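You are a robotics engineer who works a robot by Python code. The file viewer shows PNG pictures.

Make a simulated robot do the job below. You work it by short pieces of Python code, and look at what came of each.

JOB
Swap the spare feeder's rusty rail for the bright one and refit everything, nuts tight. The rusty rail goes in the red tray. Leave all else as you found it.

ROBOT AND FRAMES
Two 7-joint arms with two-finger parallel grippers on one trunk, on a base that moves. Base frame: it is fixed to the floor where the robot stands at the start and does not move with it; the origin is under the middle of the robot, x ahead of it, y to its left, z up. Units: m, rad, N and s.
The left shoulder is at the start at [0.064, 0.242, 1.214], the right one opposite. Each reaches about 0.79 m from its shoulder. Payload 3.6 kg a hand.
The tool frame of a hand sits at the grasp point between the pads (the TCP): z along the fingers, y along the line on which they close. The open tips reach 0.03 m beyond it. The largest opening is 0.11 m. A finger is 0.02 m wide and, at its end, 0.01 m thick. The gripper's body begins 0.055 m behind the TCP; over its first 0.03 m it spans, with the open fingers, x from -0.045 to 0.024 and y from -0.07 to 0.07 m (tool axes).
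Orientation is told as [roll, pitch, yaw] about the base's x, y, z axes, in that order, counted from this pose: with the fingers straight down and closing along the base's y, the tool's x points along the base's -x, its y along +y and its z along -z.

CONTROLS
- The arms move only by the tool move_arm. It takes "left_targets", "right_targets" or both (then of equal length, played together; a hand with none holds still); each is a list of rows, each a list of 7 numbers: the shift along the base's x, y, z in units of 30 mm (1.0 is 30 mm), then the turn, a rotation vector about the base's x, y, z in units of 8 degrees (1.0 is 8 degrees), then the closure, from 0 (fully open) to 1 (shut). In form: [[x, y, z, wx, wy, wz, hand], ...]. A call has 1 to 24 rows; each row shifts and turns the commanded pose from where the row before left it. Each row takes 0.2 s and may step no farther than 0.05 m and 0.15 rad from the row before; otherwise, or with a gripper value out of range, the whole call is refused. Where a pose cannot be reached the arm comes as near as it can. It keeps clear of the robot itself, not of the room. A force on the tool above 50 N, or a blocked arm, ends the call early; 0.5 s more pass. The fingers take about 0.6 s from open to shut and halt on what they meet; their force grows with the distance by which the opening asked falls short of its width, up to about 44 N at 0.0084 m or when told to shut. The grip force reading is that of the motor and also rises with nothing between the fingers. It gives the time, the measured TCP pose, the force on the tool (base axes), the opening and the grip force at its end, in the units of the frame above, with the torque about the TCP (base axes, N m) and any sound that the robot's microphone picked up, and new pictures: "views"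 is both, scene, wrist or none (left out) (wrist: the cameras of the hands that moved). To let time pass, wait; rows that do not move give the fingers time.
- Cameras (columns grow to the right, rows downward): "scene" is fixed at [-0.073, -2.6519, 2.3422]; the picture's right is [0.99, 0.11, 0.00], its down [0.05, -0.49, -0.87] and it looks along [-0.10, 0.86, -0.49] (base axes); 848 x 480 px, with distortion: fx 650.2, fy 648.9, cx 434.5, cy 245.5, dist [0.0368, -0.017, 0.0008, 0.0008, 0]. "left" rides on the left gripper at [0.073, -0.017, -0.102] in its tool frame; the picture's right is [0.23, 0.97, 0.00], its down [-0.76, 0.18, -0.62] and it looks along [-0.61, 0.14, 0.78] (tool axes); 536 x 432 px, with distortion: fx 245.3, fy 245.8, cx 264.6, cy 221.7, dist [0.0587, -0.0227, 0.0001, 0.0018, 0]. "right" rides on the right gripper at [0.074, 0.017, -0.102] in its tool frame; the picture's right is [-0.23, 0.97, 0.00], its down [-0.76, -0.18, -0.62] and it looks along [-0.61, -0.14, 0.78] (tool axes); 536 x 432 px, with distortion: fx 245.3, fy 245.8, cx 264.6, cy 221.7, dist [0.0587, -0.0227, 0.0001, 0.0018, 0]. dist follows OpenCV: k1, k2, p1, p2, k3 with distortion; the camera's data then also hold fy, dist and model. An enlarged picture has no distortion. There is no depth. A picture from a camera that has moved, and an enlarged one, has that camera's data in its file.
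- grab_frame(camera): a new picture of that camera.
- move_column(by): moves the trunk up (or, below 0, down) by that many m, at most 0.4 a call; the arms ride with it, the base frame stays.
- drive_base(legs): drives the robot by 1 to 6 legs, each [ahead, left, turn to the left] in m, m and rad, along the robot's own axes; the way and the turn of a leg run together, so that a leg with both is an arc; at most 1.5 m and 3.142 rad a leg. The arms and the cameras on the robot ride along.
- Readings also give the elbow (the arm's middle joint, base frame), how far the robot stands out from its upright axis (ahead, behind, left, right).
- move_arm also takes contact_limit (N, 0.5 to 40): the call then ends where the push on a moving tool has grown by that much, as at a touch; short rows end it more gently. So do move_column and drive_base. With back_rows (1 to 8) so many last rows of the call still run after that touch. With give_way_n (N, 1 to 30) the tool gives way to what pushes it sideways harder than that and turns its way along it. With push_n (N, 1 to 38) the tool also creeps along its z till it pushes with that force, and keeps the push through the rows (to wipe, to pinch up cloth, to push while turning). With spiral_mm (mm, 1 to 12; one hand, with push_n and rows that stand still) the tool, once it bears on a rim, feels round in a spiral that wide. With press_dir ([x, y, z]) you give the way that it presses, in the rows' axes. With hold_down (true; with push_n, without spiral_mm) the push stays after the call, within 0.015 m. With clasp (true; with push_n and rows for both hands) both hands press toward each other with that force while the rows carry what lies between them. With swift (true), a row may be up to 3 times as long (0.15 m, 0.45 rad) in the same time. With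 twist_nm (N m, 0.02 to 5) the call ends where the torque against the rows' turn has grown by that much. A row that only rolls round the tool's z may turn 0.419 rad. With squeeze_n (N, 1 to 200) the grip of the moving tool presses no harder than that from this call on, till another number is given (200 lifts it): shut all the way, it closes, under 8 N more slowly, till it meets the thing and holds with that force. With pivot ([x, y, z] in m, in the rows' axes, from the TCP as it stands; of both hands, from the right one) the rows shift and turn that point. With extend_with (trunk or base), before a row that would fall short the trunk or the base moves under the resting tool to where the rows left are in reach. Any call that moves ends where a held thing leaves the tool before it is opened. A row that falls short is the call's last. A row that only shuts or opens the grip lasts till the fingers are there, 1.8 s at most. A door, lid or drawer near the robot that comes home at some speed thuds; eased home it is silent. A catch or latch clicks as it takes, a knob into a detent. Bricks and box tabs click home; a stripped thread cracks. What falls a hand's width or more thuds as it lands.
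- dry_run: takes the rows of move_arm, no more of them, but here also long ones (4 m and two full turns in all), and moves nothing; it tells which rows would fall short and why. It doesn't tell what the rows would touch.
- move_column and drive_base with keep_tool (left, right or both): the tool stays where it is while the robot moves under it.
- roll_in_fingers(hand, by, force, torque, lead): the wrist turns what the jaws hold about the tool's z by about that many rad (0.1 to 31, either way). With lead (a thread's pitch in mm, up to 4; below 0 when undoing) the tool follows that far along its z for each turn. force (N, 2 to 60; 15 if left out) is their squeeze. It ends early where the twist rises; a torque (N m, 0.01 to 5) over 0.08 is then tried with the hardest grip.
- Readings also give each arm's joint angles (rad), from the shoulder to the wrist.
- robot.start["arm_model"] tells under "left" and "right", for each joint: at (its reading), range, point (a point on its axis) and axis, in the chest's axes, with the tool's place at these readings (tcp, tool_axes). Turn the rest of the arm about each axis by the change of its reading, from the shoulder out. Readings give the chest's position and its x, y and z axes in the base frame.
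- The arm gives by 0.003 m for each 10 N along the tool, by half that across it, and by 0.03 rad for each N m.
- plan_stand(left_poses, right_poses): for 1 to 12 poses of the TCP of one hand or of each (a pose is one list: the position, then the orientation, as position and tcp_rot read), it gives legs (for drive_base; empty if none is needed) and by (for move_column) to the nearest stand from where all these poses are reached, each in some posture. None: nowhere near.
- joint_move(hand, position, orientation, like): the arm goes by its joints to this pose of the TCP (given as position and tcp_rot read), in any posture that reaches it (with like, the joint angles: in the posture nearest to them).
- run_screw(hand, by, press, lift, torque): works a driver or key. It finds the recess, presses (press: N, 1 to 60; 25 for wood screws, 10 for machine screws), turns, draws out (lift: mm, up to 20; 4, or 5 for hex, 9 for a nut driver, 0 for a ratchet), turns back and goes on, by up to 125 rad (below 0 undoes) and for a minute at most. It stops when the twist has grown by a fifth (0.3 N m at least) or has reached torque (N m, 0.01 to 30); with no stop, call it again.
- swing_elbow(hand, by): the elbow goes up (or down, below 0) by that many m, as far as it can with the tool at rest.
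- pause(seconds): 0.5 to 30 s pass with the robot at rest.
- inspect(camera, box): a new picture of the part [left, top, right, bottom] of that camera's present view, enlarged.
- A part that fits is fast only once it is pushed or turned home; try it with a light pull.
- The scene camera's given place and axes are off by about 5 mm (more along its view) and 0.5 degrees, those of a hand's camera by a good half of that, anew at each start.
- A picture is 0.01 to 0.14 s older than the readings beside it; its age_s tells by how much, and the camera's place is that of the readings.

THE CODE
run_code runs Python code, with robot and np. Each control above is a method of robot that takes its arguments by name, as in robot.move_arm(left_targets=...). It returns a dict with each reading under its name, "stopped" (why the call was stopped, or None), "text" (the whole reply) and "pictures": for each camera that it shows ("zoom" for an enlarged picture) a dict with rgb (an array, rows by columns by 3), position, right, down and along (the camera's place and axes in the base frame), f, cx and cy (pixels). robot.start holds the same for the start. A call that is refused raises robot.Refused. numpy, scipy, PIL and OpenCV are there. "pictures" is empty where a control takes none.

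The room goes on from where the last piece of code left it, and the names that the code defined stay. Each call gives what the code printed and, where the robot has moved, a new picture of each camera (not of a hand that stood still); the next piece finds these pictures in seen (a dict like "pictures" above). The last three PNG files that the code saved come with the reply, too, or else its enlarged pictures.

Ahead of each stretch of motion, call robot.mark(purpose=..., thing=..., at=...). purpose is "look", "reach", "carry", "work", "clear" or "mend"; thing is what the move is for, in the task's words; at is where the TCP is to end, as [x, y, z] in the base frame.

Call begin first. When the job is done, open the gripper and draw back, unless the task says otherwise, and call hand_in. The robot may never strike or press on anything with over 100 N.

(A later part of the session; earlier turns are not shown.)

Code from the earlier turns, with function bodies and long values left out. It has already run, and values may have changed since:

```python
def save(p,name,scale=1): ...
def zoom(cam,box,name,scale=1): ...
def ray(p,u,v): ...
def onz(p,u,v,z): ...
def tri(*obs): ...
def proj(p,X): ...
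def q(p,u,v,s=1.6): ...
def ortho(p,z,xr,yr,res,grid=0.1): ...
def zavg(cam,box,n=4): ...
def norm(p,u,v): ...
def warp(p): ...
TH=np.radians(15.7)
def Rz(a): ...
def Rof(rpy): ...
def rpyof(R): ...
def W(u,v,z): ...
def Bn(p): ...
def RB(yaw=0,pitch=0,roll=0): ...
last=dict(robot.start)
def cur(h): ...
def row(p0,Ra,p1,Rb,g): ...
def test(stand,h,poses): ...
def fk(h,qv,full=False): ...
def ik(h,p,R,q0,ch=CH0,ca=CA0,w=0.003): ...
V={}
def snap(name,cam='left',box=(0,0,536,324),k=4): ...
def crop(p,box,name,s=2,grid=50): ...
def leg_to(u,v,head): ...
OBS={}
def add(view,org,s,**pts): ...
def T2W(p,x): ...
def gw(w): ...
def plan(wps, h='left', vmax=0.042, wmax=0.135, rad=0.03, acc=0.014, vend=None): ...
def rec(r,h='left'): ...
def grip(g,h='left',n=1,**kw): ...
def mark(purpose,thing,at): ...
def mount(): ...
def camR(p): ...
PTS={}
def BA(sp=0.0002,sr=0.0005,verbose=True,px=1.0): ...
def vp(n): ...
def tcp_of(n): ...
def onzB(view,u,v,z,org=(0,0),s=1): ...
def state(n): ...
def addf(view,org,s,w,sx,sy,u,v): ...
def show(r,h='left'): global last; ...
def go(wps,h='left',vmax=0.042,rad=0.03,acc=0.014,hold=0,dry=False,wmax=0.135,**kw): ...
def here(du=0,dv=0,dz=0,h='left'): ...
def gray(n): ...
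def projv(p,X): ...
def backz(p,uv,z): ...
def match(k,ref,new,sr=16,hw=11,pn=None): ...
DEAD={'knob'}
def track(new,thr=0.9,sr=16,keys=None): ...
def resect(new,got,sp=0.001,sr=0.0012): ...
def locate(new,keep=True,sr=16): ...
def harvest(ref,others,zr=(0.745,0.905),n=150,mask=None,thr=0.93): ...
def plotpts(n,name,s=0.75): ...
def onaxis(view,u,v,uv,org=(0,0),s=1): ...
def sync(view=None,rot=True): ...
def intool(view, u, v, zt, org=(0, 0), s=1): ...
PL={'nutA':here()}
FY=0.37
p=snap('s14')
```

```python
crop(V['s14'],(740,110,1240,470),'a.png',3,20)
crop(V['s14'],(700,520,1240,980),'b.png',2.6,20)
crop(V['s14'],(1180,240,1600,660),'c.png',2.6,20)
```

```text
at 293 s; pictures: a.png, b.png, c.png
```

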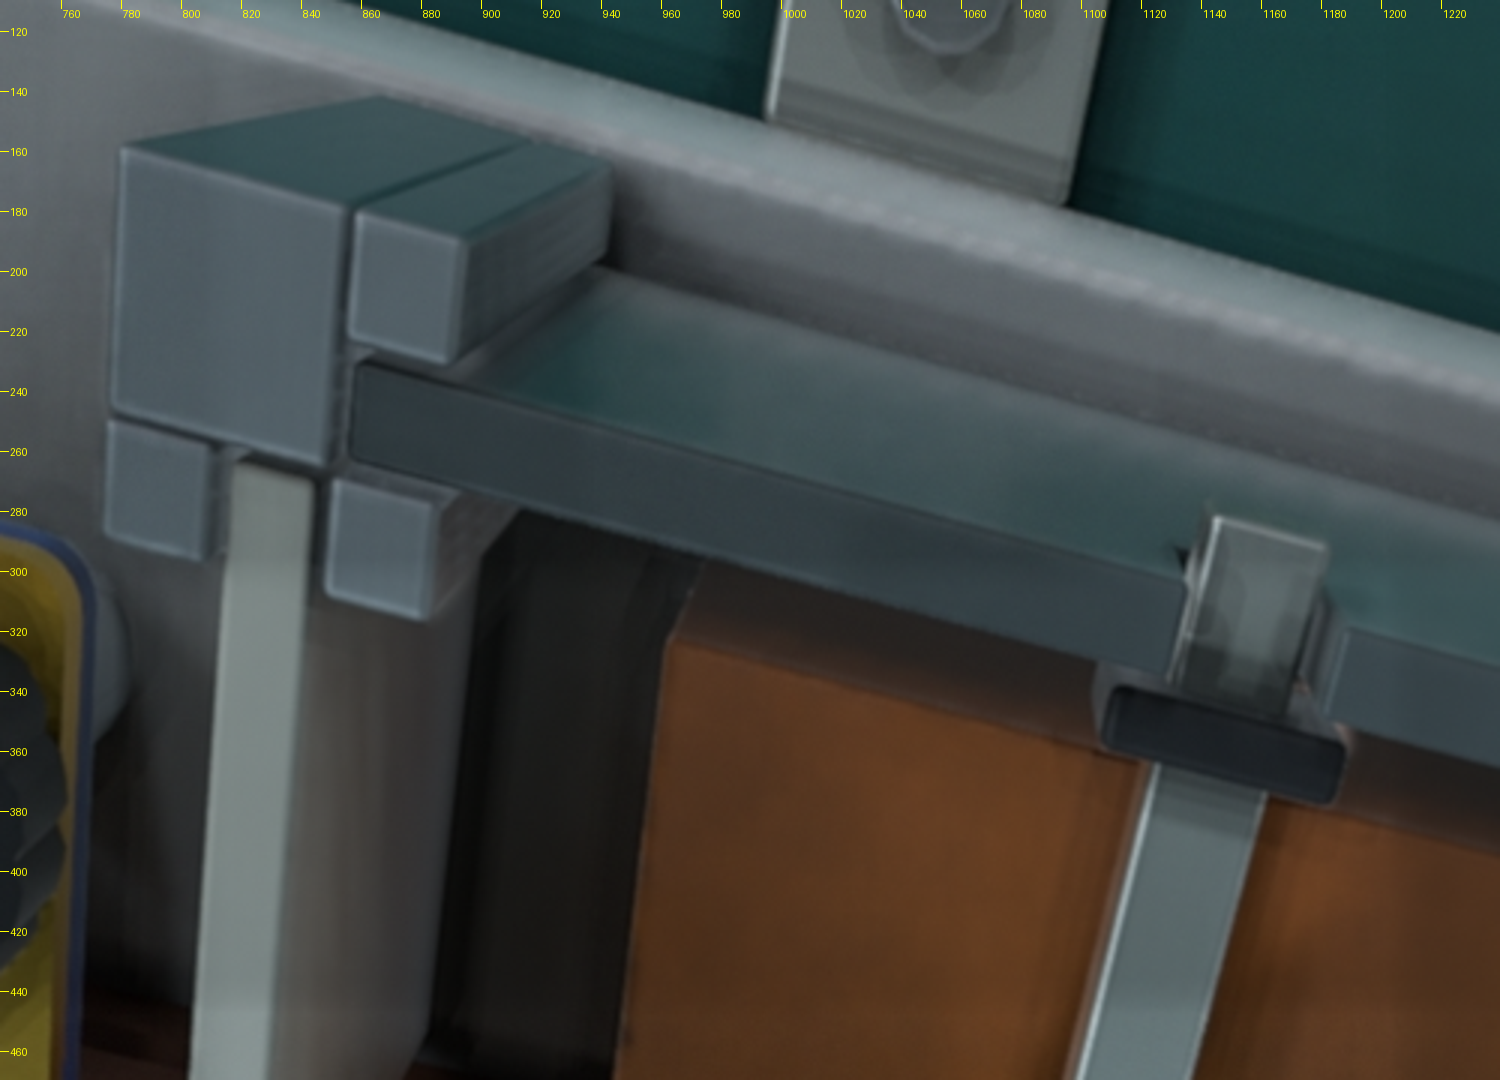

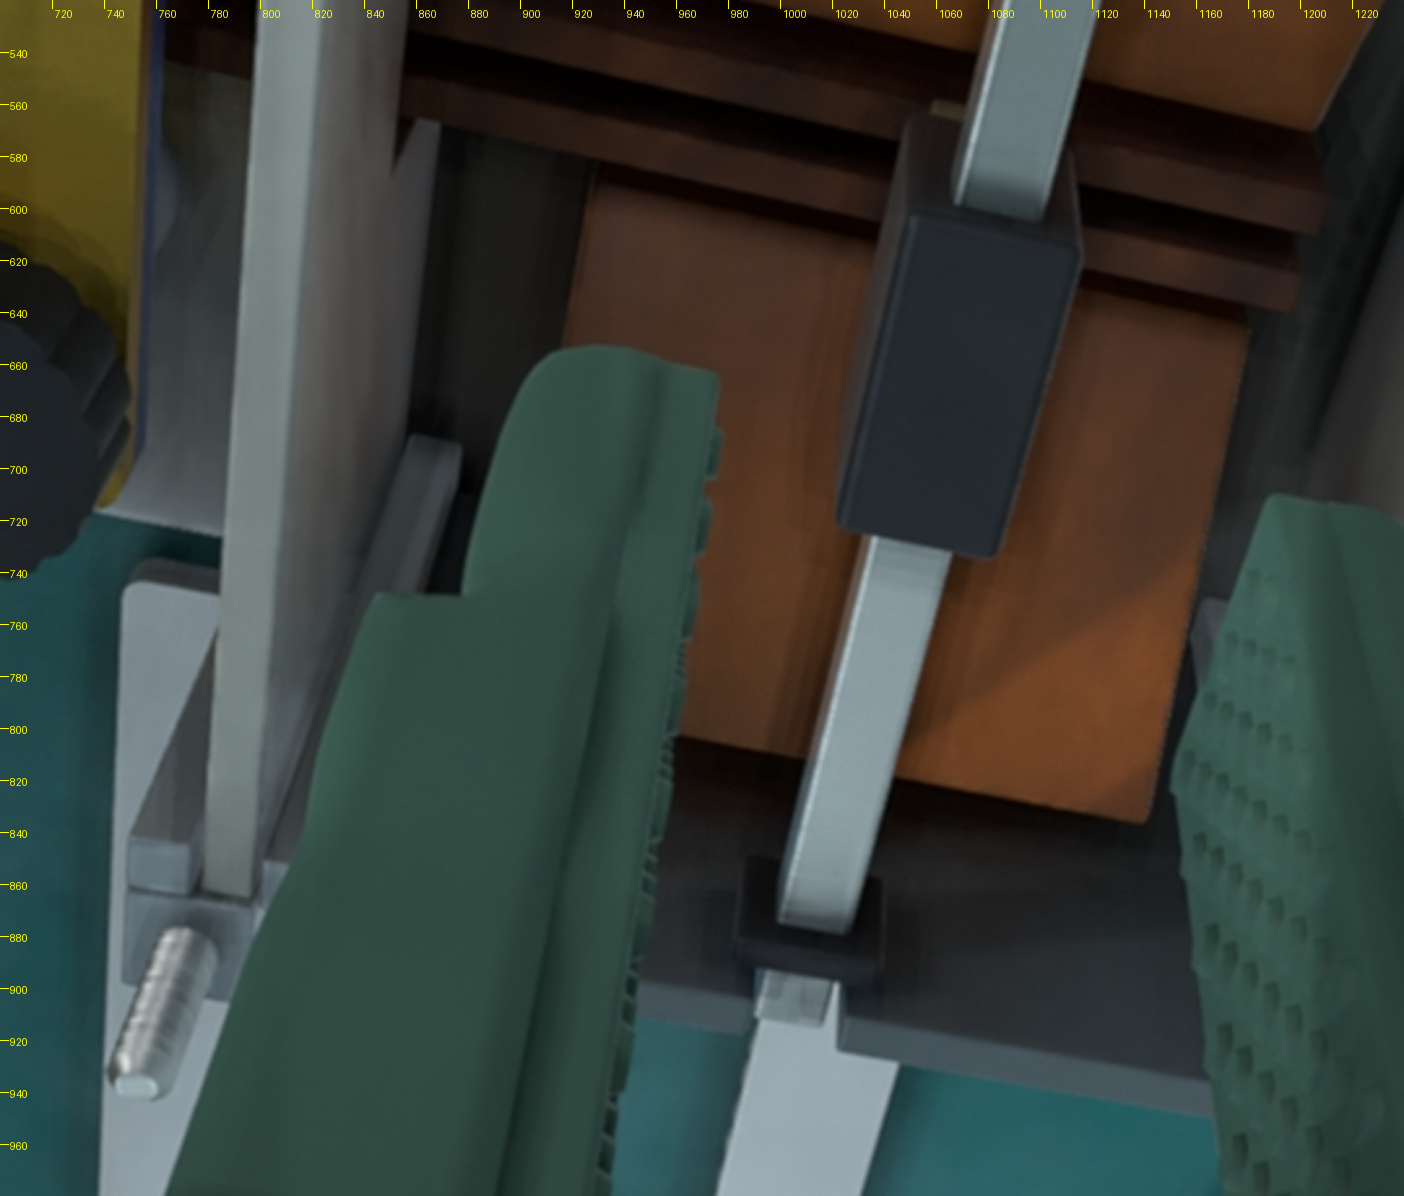

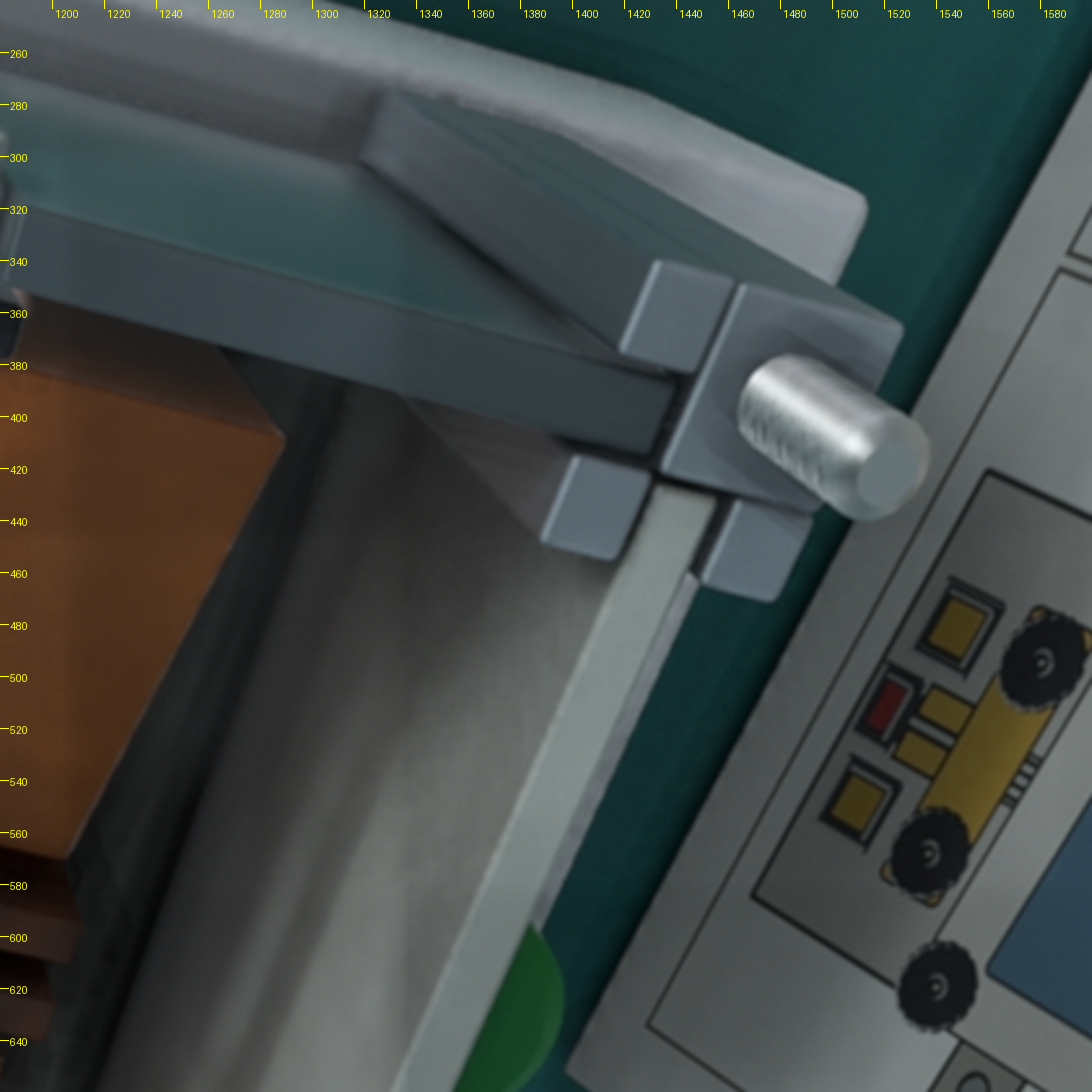

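```python
add('s14',(740,110),3,pFL1=(121,148),pFL2=(111,409),pFL3=(104,534),pFL4=(203,560),pFL5=(326,592),pFL6=(425,619),pFL7=(466,239),pFL8=(451,365),notchLF=(1187,578),notchLR=(1347,628))
add('s14',(700,520),2.6,studA=(137,1085),hubFL=(908,215),hubRL=(1083,250),hubRR=(995,560),hubFR=(836,525),pFR3=(129,843),pFR4=(193,843),notchRR=(838,1048),railRL=(1312,235),railRR=(1287,312))
add('s14',(1180,240),2.6,studB=(888,473),pRL1=(904,328),pRL2=(657,261),pRL3=(541,540),pRL4=(614,560),pRL5=(772,602),pRL6=(620,351))
add('s12',(1460,930),6,studB=(562,592))
addf('s14',(700,520),2.6,0.0298,1,-1,720,372);addf('s14',(700,520),2.6,0.0298,1,1,1268,492)
BA(0.0008,0.0012);state('s14')
for k in ['studA','studB','hubFL','hubRL','hubRR','hubFR']: print(k,PTS[k])
ZT=0.8813
def oz(view,k,z): return Bn(backz(vp(view),np.array(OBS[k][view]),z)[0])
for k in ['pFL1','pFL2','pFL3','pFL4','pFL5','pFL6','pFL7','pFL8','notchLF','notchLR','notchRR','pFR3','pFR4','pRL1','pRL3','pRL4']: print(k,oz('s14',k,ZT))
print('panel',[onzB('s14',*x,ZT,(740,110),3) for x in [(232,464),(313,480)]],[onzB('s14',*x,ZT,(700,520),2.6) for x in [(203,893),(253,897)]])
hub=np.mean([PTS[k] for k in ['hubFL','hubRL','hubRR','hubFR']],0);print(hub)
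sync('s14')
r=go([((hub[0],hub[1],0.8945),RB(-90+FY),gw(0.026))],vmax=0.02,acc=0.008)
p=snap('s15');locate('s15');save(p,'a.png',0.75)
```

```text
rms px 0.47 cost 185.6 finger res [-0.   0.9 -0.1  2.1  1.   0.4  0.1 -0.4 -1.2 -0.   0.8 -0.3  0.6 -2.7
  0.4  0.2 -1.7 -0.5  0.8  0.2 -0.4 -0.3  0.1 -2.3  1.6  1.1 -0.4  0. ]
dt(tool) mm [ 0.43 -0.35  1.14] sd [0.16 0.93 1.19] dr mrad [ 1.  -3.5 -3.9] [0.8 1.1 1.1] L,a,dw [0.0288 0.0098 0.0008] [0.0015 0.0001 0.0001]
{'frame_down': [1.0, -0.3, 0.0, 0.2, -0.1, -0.9], 'frame_grip': [0.3, -0.3, -0.0, -0.5, -1.3, 0.8], 'frame_touch': [-0.0, 0.3, 0.2, 0.1, 0.0, 0.2], 'frame_up': [-1.1, 0.4, 1.1, -2.2, -0.2, 0.0], 'lid_grip': [-0.4, 0.4, 0.6, -0.7, 0.5, 0.0], 'nutA_grip': [0.8, 0.5, -0.5, -0.2, 0.6, -1.1], 's1': [-0.5, -0.4, 0.2, 0.4, -1.4, 0.1], 's10': [-0.3, 2.0, -0.1, 0.3, 0.2, -0.7], 's11': [0.5, 0.2, -0.5, 0.1, 0.7, 1.9], 's12': [-0.1, 0.1, -0.6, -0.9, 1.6, 0.1], 's13': [-0.8, 0.1, 0.1, 1.3, -0.3, -0.4], 's14': [-0.2, -0.3, 0.2, -0.3, -0.1, -0.3], 's2': [-0.8, -0.4, -0.1, 0.8, 0.3, -0.1], 's3': [-1.6, -0.1, -0.1, -0.3, 0.1, -0.5], 's4': [0.7, -0.3, -0.8, 0.6, -0.2, 0.6], 's5': [1.2, 0.0, 0.0, -0.4, 0.3, -1.1], 's6': [1.0, -0.7, 0.1, -0.4, -0.1, 0.2], 's7': [0.3, 1.1, 0.2, 0.9, -0.5, -0.6], 's8': [0.4, -1.2, 0.1, 0.6, -0.1, -1.2], 's9': [0.2, -0.2, -0.2, -0.2, 0.5, 0.4], 'start': [-0.9, -0.1, 0.2, 0.0, -0.1, 1.1]}
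bad [('yR_FR', 's7', [1.6, -2.7]), ('yR_FL', 's7', [-1.6, -4.0]), ('yR_RL', 's7', [-3.0, 0.7]), ('tabL_FL', 's7', [0.0, 2.5]), ('red_RL', 's7', [-1.4, 3.8]), ('tabR_FR', 's1', [2.6, 2.3]), ('tabR_FR', 's7', [0.9, -3.0]), ('hubRL', 's10', [-4.5, -0.4])]
s14 tcp [ 0.4926 -0.3157  0.9349] rpy [  0.17  -0.07 -89.76] tip [ 0.4927 -0.3157  0.9061] cmd [ 0.493  -0.3177  0.935 ] [  0.     0.   -89.63]
studA [ 0.4459 -0.3756  0.8968]
studB [ 0.5407 -0.26    0.8963]
hubFL [ 0.4872 -0.3062  0.8775]
hubRL [ 0.4983 -0.3057  0.8783]
hubRR [ 0.4988 -0.3294  0.8781]
hubFR [ 0.4877 -0.3295  0.8773]
pFL1 [ 0.4406 -0.2558  0.8813]
pFL2 [ 0.4407 -0.2653  0.8813]
pFL3 [ 0.4407 -0.2702  0.8813]
pFL4 [ 0.4451 -0.2702  0.8813]
pFL5 [ 0.4507 -0.2702  0.8813]
pFL6 [ 0.4552 -0.2702  0.8813]
pFL7 [ 0.4552 -0.2556  0.8813]
pFL8 [ 0.4551 -0.2602  0.8813]
notchLF [ 0.4887 -0.2605  0.8813]
notchLR [ 0.4965 -0.2607  0.8813]
notchRR [ 0.4971 -0.3734  0.8813]
pFR3 [ 0.4411 -0.366   0.8813]
pFR4 [ 0.4458 -0.3649  0.8813]
pRL1 [ 0.5449 -0.2551  0.8813]
pRL3 [ 0.5304 -0.2698  0.8813]
pRL4 [ 0.5349 -0.2698  0.8813]
panel [array([ 0.4461, -0.2662,  0.8813]), array([ 0.4496, -0.2659,  0.8813])] [array([ 0.4468, -0.3695,  0.8813]), array([ 0.4505, -0.369 ,  0.8813])]
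[ 0.493  -0.3177  0.8778]
t 294.2 stop None uvz [ 0.4948 -0.3201  0.8926] rpy [  0.     0.06 -89.73] F [ 0.6 -0.1 -0.7] T [-0.03  0.01  0.02] w 0.0263 g 0.1
s15 n 30 / 37 rms 1.3 corr [-1.  -0.3 -1.4 -1.  -0.7 -0.2]
s15 tcp [ 0.4943 -0.3208  0.8937] rpy [  0.03  -0.   -89.74] tip [ 0.4943 -0.3208  0.8649] cmd [ 0.493  -0.3177  0.8945] [  0.     0.   -89.63]
at 294 s; pictures: scene, left, a.png
```

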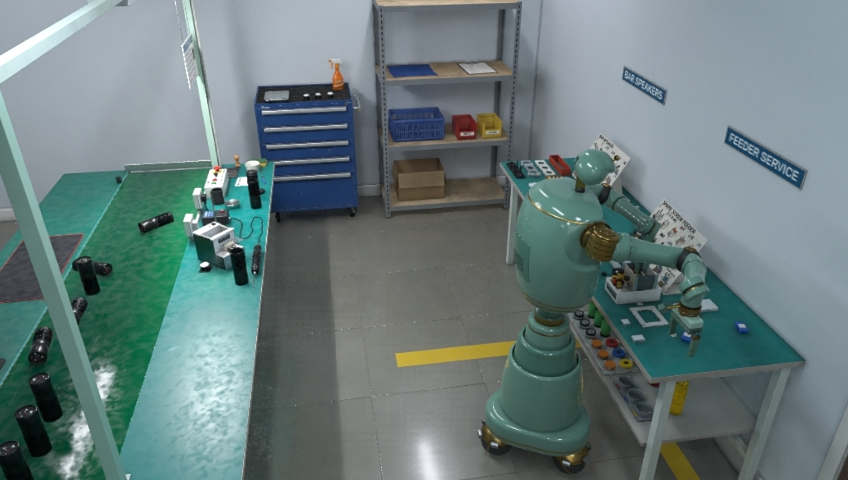

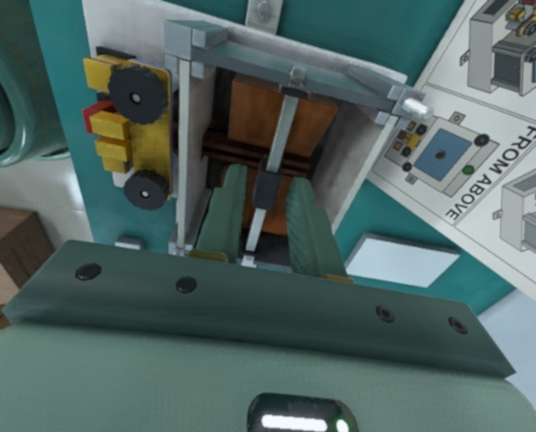

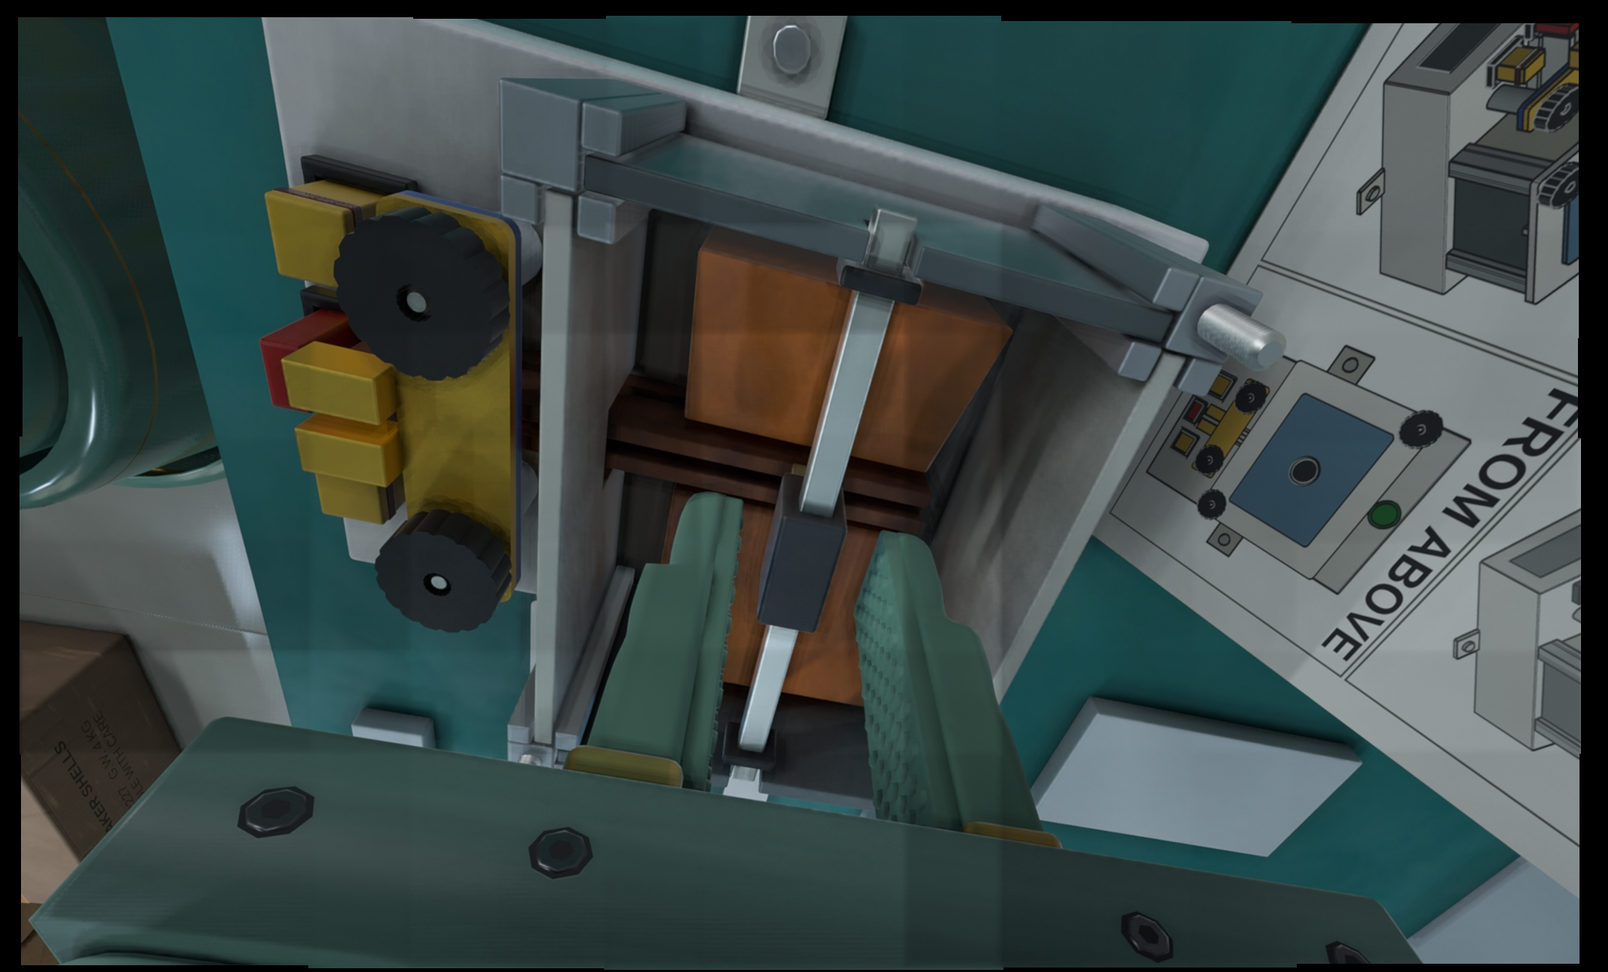

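```python
def BAq(): 
    import io,contextlib
    b=io.StringIO()
    with contextlib.redirect_stdout(b): BA(0.0008,0.0012)
    print('\n'.join(l for l in b.getvalue().split('\n') if l.startswith(('rms','dt')))[:400])
add('s15',(0,0),0.75,studB=(1270,353))
for k in [k for k in OBS if k not in PTS and len(OBS[k])==1 and 's14' in OBS[k] and k[0] in 'pn']: PTS[k]=oz('s14',k,ZT)
locate('s15');BAq();state('s15')
print({k:PTS[k] for k in PTS if k[0]=='p' or k.startswith('notch')})
sync('s15')
r=go([((0.4931,-0.3182,0.894),RB(-90+FY),gw(0.02))],vmax=0.02,acc=0.008)
r=grip(1.0,squeeze_n=30,n=2)
p=snap('brush_grip');locate('brush_grip');save(p,'a.png',0.75)
```

```text
s15 n 14 / 18 rms 1.0 corr [-1.2 -0.5 -1.2  0.2 -1.8  0. ]
s15 tcp [ 0.4941 -0.3208  0.8939] rpy [  0.11   0.05 -89.73] tip [ 0.4942 -0.3208  0.8651] cmd [ 0.493  -0.3177  0.8945] [  0.     0.   -89.63]
rms px 0.48 cost 207.4 finger res [-0.1  1.  -0.1  2.1  1.1  0.3  0.2 -0.5 -1.1 -0.   0.8 -0.3  0.7 -2.8
dt(tool) mm [ 0.44 -0.41  1.22] sd [0.16 0.94 1.19] dr mrad [ 0.6 -3.3 -3.7] [0.7 1.  1.1] L,a,dw [0.0287 0.0097 0.0007] [0.0015 0.0001 0.0001]
s15 tcp [ 0.4944 -0.3207  0.8938] rpy [  0.02   0.03 -89.74] tip [ 0.4944 -0.3207  0.8651] cmd [ 0.493  -0.3177  0.8945] [  0.     0.   -89.63]
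{'pFL1': array([ 0.4406, -0.2558,  0.8813]), 'pFL2': array([ 0.4405, -0.2654,  0.88  ]), 'pFL3': array([ 0.4407, -0.2702,  0.8813]), 'pFL4': array([ 0.4451, -0.2702,  0.8813]), 'pFL5': array([ 0.4505, -0.2705,  0.8794]), 'pFL6': array([ 0.455 , -0.2707,  0.8786]), 'pFL7': array([ 0.4551, -0.2556,  0.8796]), 'pFL8': array([ 0.4551, -0.2602,  0.8813]), 'notchLF': array([ 0.4893, -0.2609,  0.8769]), 'notchLR': array([ 0.4965, -0.2607,  0.8813]), 'pFR3': array([ 0.4411, -0.366 ,  0.8813]), 'pFR4': array([ 0.4459, -0.365 ,  0.8811]), 'notchRR': array([ 0.4974, -0.3747,  0.8798]), 'pRL1': array([ 0.5449, -0.2551,  0.8813]), 'pRL2': array([ 0.5303, -0.2552,  0.8817]), 'pRL3': array([ 0.5305, -0.2697,  0.8814]), 'pRL4': array([ 0.5351, -0.2697,  0.8813]), 'pRL5': array([ 0.5449, -0.2698,  0.8813]), 'pRL6': array([ 0.5304, -0.2597,  0.8815])}
t 294.8 stop None uvz [ 0.4928 -0.3167  0.8945] rpy [  0.     0.06 -89.73] F [ 0.3  0.7 -0.5] T [0. 0. 0.] w 0.02 g 0.1
t 296.1 stop None uvz [ 0.4928 -0.3163  0.8942] rpy [ -0.06   0.11 -89.27] F [-0.8  0.3  1.8] T [-0.03  0.04 -0.02] w 0.0109 g 25.2
brush_grip n 43 / 50 rms 0.81 corr [-1.1 -0.1 -0.1 -0.9 -0.6 -0.6]
brush_grip tcp [ 0.4933 -0.317   0.8947] rpy [ -0.13   0.04 -89.28] tip [ 0.4932 -0.317   0.8659] cmd [ 0.4931 -0.3182  0.894 ] [  0.     0.   -89.63]
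at 296 s; pictures: scene, left, a.png
```

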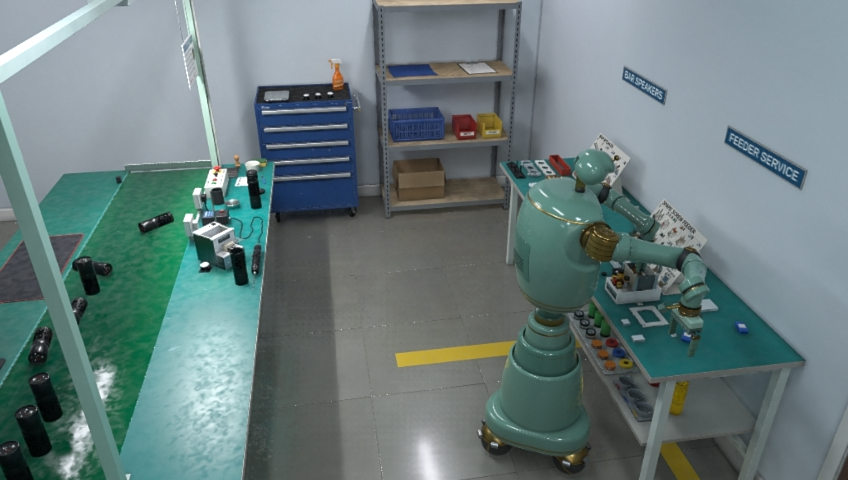

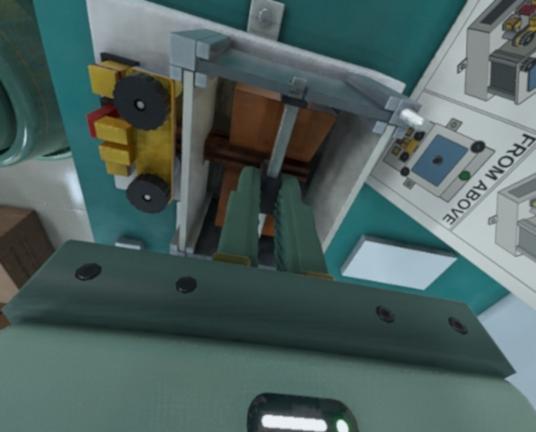

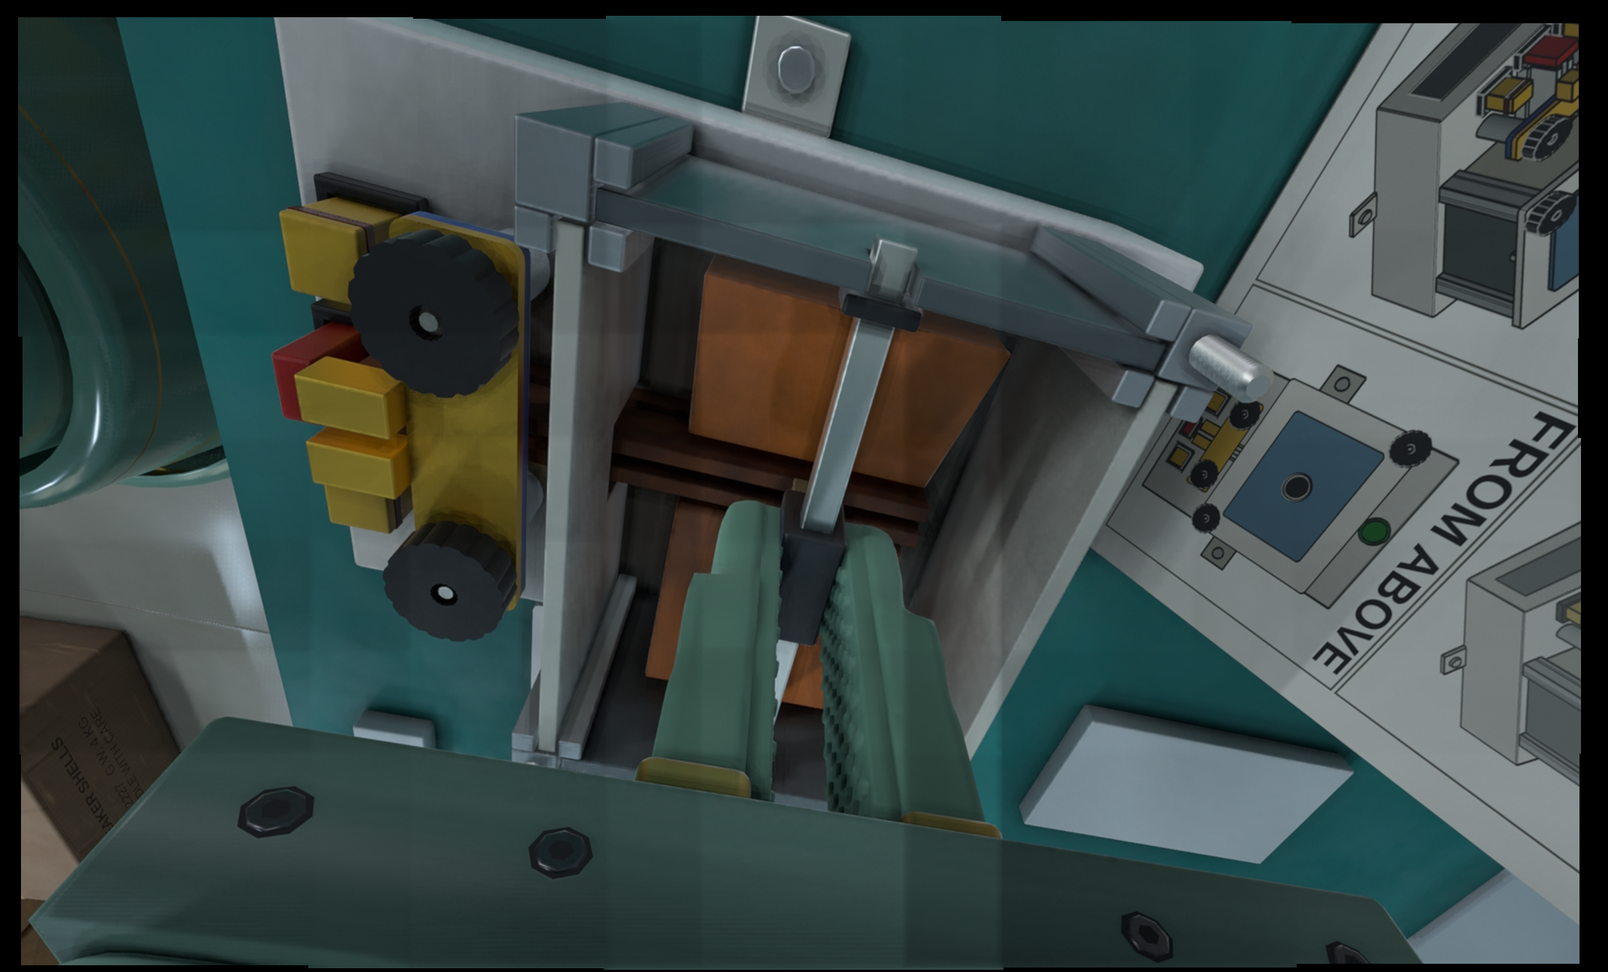

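```python
for k in ['hubFL','hubRL','hubRR','hubFR']: DEAD.add(k)
mark('carry','brush',(0.5905,-0.557,0.81))
r=go([(here(dz=0.016),)],contact_limit=8,vmax=0.005,acc=0.005)
p=snap('brush_up');locate('brush_up');save(p,'a.png',0.75)
def test2(stand,poses,h='left'):
    x,y,hd=last['robot x, y, heading'];A=Rz(hd)@Rz(TH+np.radians(stand[2])).T
    p,R=cur(h);rows=[]
    for (u,v,z,yaw) in poses:
        p1=np.array([x,y,0])+A@(W(u,v,z)-W(stand[0],stand[1],0));R1=A@RB(yaw)
        rows.append(row(p,R,p1,R1,1));p,R=p1,R1
    return robot.dry_run(**{h+'_targets':rows})['text']
print(Bn([*last['robot x, y, heading'][:2],0]))
for st in [(0.066,-0.5,0),(0.066,-0.54,0),(0.06,-0.44,-10),(0.06,-0.47,-10),(0.05,-0.44,-18)]:
    print(st,test2(st,[(0.493,-0.317,0.96,-90),(0.5905,-0.557,0.96,-90),(0.5905,-0.557,0.808,-90),(0.5905,-0.557,0.9,-90),(0.448,-0.317,0.99,-90),(0.502,-0.082,0.99,-90),(0.502,-0.082,0.83,-90)]))
    print('    ',test2(st,[(0.42,-0.346,0.95,0),(0.42,-0.346,0.88,0),(0.42,-0.346,0.88,-100),(0.42,-0.346,0.92,0),(0.346,-0.51,0.88,0),(0.346,-0.51,0.78,0),(0.348,-0.615,0.83,0),(0.348,-0.615,0.78,0),(0.39,-0.005,0.9,0),(0.36,-0.1,0.78,0)]))
```

```text
t 297.3 stop None uvz [ 0.4921 -0.3153  0.9103] rpy [ -0.06   0.11 -89.27] F [ 0.3  1.3 -1. ] T [ 0.04 -0.01  0.01] w 0.0109 g 25.3
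brush_up n 45 / 49 rms 0.71 corr [-1.2 -0.3  0.2 -1.5 -0.3 -0.8]
brush_up tcp [ 0.4931 -0.3169  0.9109] rpy [ -0.1    0.05 -89.25] tip [ 0.493  -0.3168  0.8822] cmd [ 0.4931 -0.3182  0.91  ] [  0.     0.   -89.63]
[ 0.0655 -0.4058  0.    ]
(0.066, -0.5, 0) every row is in reach
     every row is in reach
(0.066, -0.54, 0) every row is in reach
     every row is in reach
(0.06, -0.44, -10) every row is in reach
     every row is in reach
(0.06, -0.47, -10) every row is in reach
     every row is in reach
(0.05, -0.44, -18) every row is in reach
     every row is in reach
at 297 s; pictures: scene, left, a.png
```

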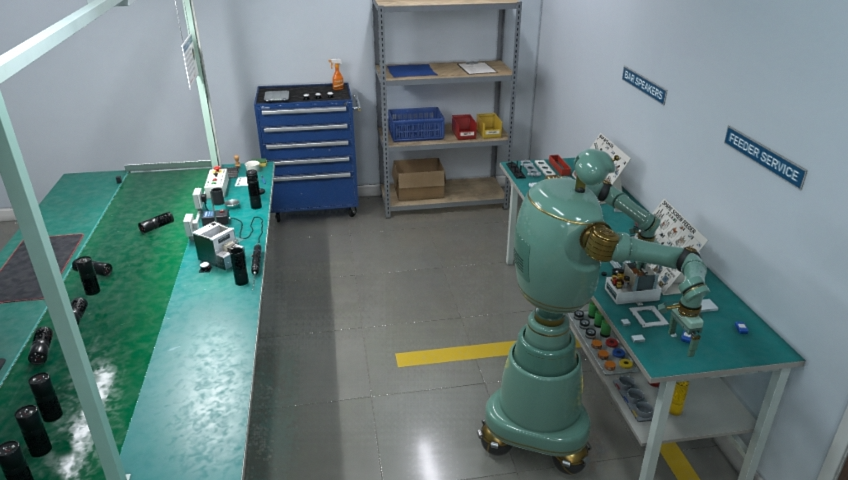

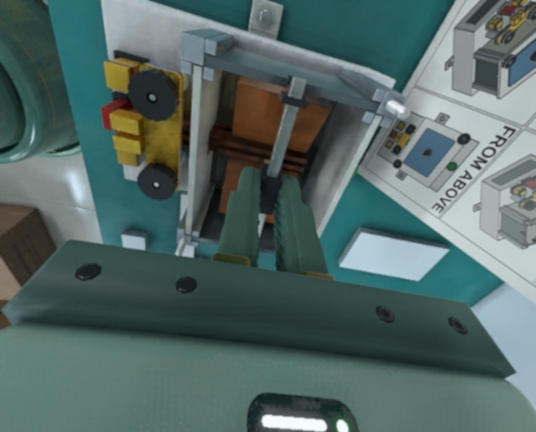

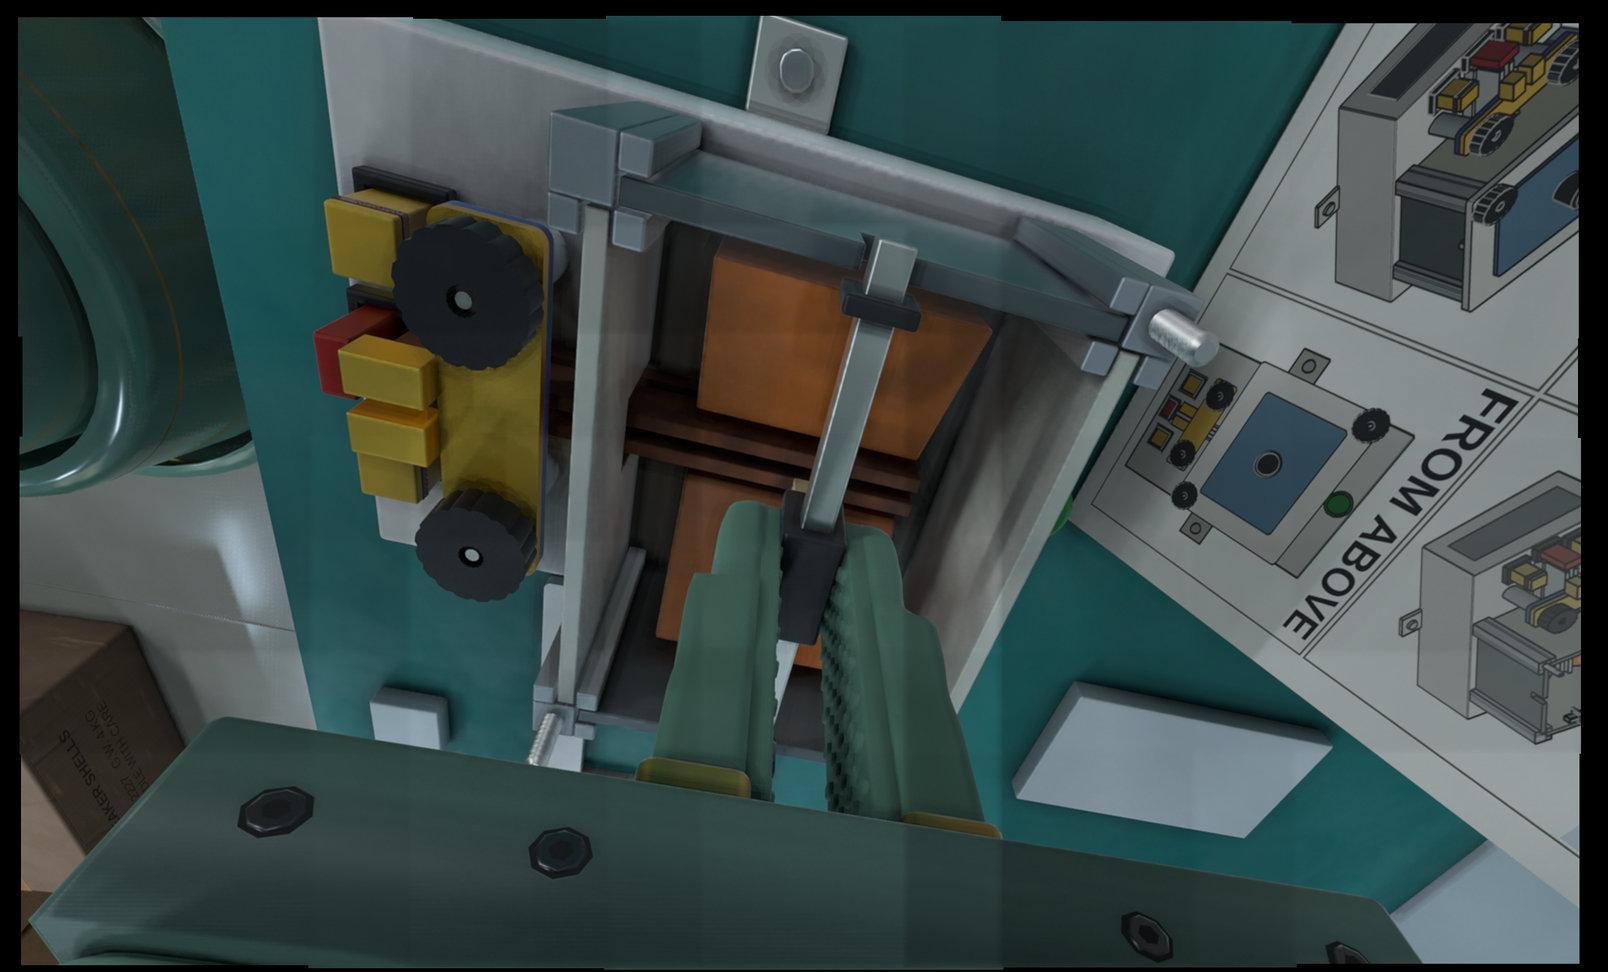

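```python
r=go([(here(dz=0.05),)])
lg=leg_to(0.06,-0.48,TH+np.radians(-8));print(lg)
r=robot.drive_base(legs=[lg]);show(r);rec(r);sync()
print(last['robot x, y, heading'],Bn([*last['robot x, y, heading'][:2],0]))
print({k:PTS[k] for k in PTS if k.startswith('cr')})
r=go([((0.575,-0.55,0.93),RB(-90+FY)),((0.5905,-0.5565,0.88),),((0.5905,-0.5565,0.83),)],hold=1)
p=snap('s16');locate('s16');save(p,'a.png',0.75)
```

```text
t 298.6 stop None uvz [ 0.4929 -0.3175  0.959 ] rpy [ -0.06   0.11 -89.27] F [-0.9 -0.1  0.1] T [ 0.02 -0.03  0.  ] w 0.0109 g 26.2
[-0.0013569982504460017, -0.07450587760210407, -0.16660964759643662]
t 300.0 stop None uvz [ 0.4957 -0.465   0.9605] rpy [ -0.06   0.17 -99.01] F [0.2 0.1 0.3] T [ 0.04 -0.   -0.02] w 0.0109 g 25.6
[0.1904, -0.4449, 0.138] [ 0.0629 -0.4798  0.    ]
{'crRF': array([ 0.5758, -0.5993,  0.7842]), 'crR1F': array([ 0.5807, -0.5992,  0.7897]), 'crR1R': array([ 0.5857, -0.5989,  0.7902]), 'crR2F': array([ 0.5942, -0.5991,  0.7897]), 'crR2R': array([ 0.5998, -0.5989,  0.79  ]), 'crLF': array([ 0.575 , -0.5227,  0.7846]), 'crL1F': array([ 0.5801, -0.5232,  0.7893]), 'crL1R': array([ 0.5857, -0.5161,  0.789 ]), 'crL2F': array([ 0.5936, -0.5227,  0.7902]), 'crL2R': array([ 0.5992, -0.5228,  0.7901]), 'crLR': array([ 0.6044, -0.5155,  0.7843]), 'crRR': array([ 0.6049, -0.5914,  0.7844])}
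t 302.5 stop None uvz [ 0.5901 -0.5563  0.8311] rpy [  0.     0.11 -89.84] F [-0.1  0.1  0.1] T [ 0.02 -0.02  0.01] w 0.0109 g 25.9
s16 n 6 / 7 rms 0.94 corr [-0.8 -1.   0.2  0.3 -0.2 -2.9]
s16 tcp [ 0.5898 -0.5565  0.831 ] rpy [  0.02   0.21 -90.1 ] tip [ 0.5898 -0.5564  0.8022] cmd [ 0.5905 -0.5565  0.83  ] [  0.     0.   -89.63]
at 303 s; pictures: scene, right, left, a.png
```

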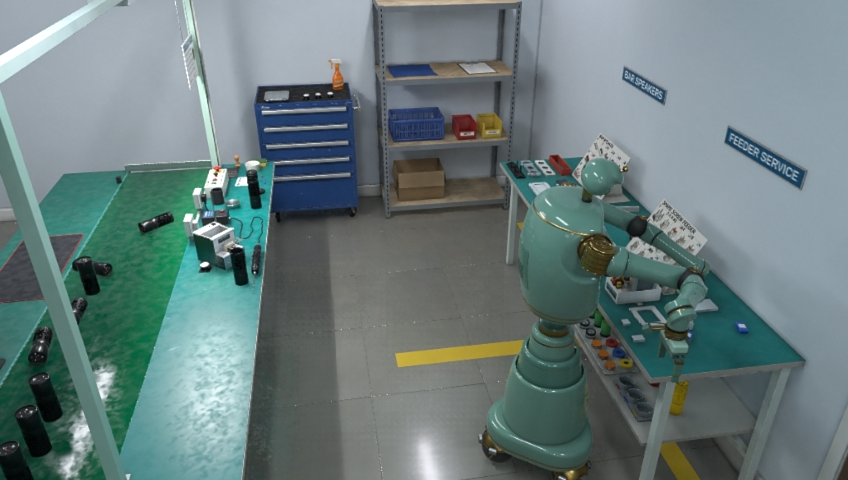

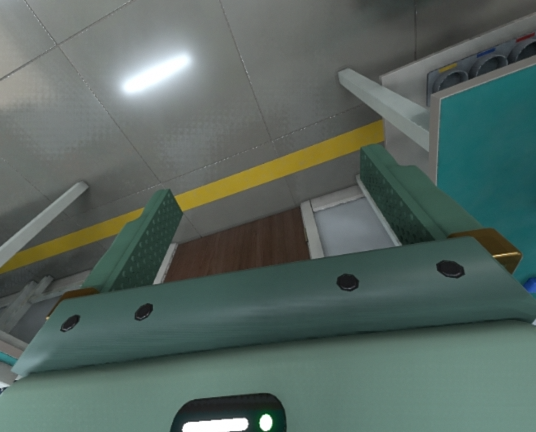

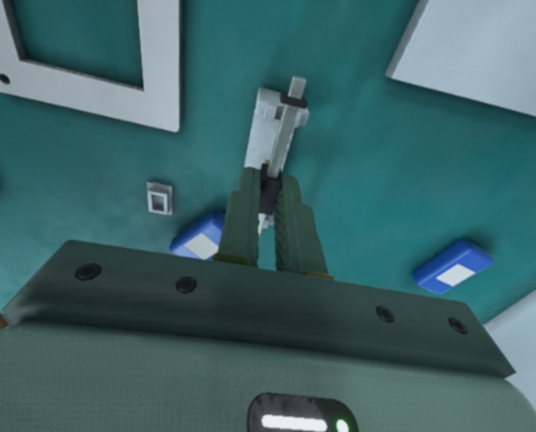

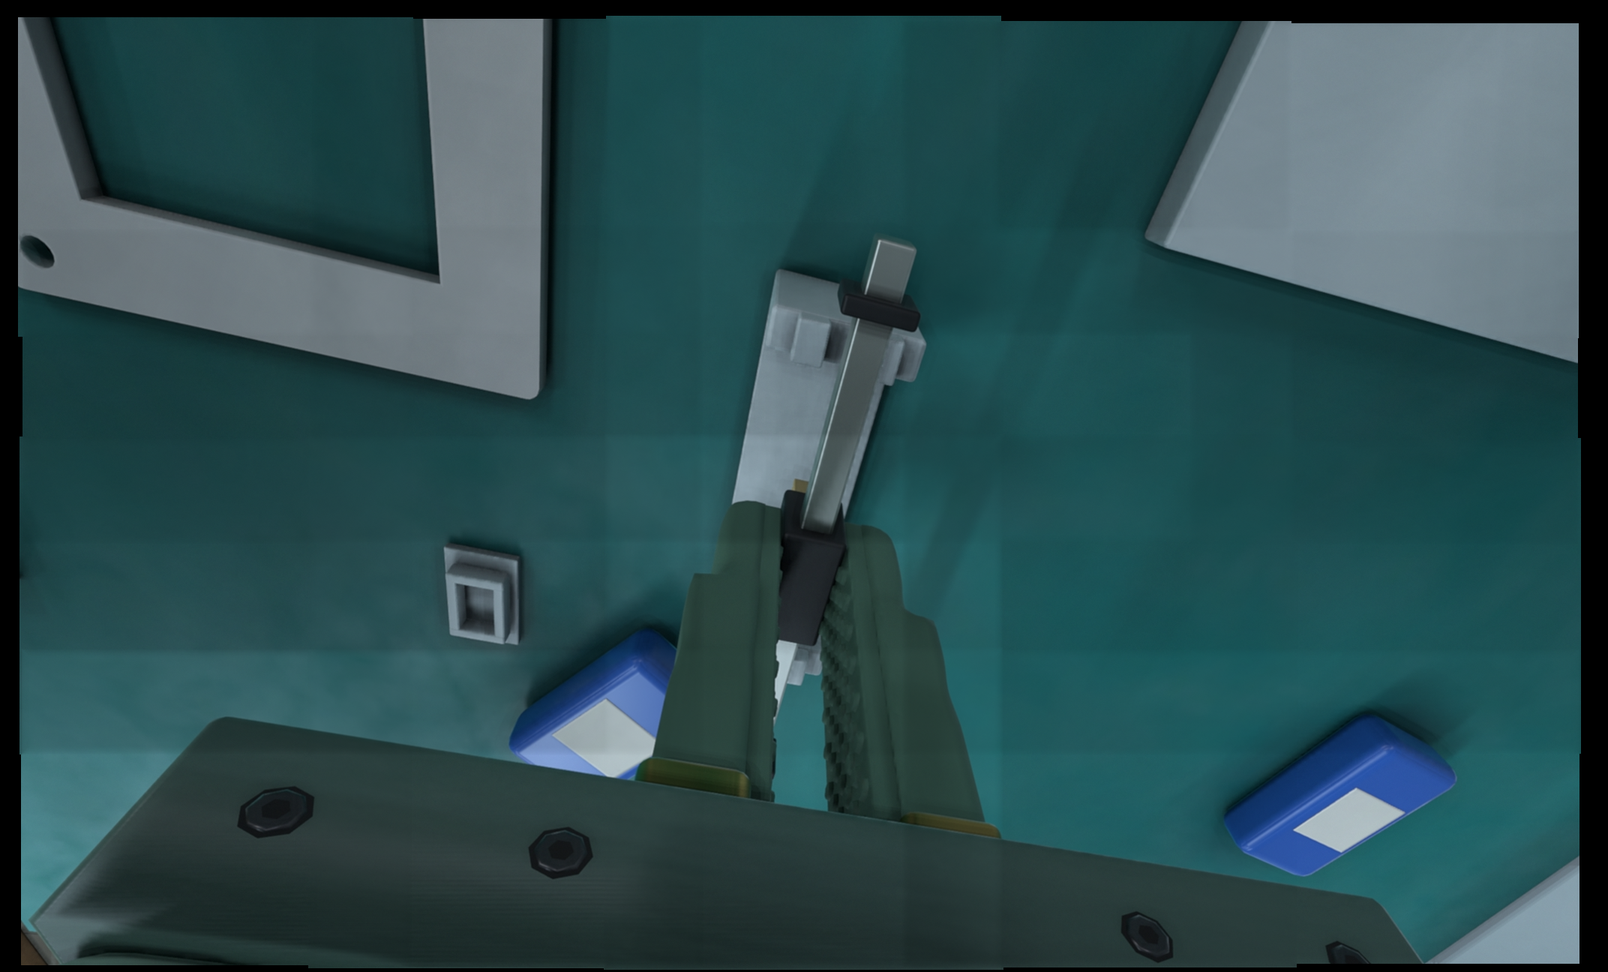

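```python
print(onzB('s16',821,366,0.79,s=0.75),onzB('s16',829,323,0.79,s=0.75),onzB('s16',894,385,0.79,s=0.75),onzB('s16',803,685,0.79,s=0.75))
sync('s16')
r=go([((0.590,-0.5565,0.82),RB(-89.4)),((0.590,-0.5565,0.803),)],contact_limit=3,vmax=0.004,acc=0.004,rad=0.002)
p=snap('brush_touch');locate('brush_touch');crop(p,(700,200,1400,1000),'a.png',1.5)
```

```text
[ 0.5858 -0.5228  0.79  ] [ 0.5853 -0.5152  0.79  ] [ 0.6001 -0.523   0.79  ] [ 0.6006 -0.5989  0.79  ]
t 304.5 stop stopped in row 7 (left hand): the force on the tool changed by as much as was asked; the commanded pose now lies on the row's line, as far along as the tool got uvz [ 0.5908 -0.5567  0.8104] rpy [ -0.06  -0.34 -89.1 ] F [ 0.4 -0.  -0.4] T [-0.01 -0.03  0.01] w 0.0109 g 26.0
    stopped in row 7 (left hand): the force on the tool changed by as much as was asked; the commanded pose now lies on the row's line, as far along as the tool got
brush_touch n 6 / 8 rms 0.79 corr [-1.3 -0.   0.7  1.  -1.  -2.7]
brush_touch tcp [ 0.5901 -0.5568  0.8111] rpy [ -0.14  -0.26 -89.02] tip [ 0.59   -0.5569  0.7823] cmd [ 0.59   -0.5565  0.8104] [  0.    0.  -89.4]
at 304 s; pictures: scene, left, a.png
```

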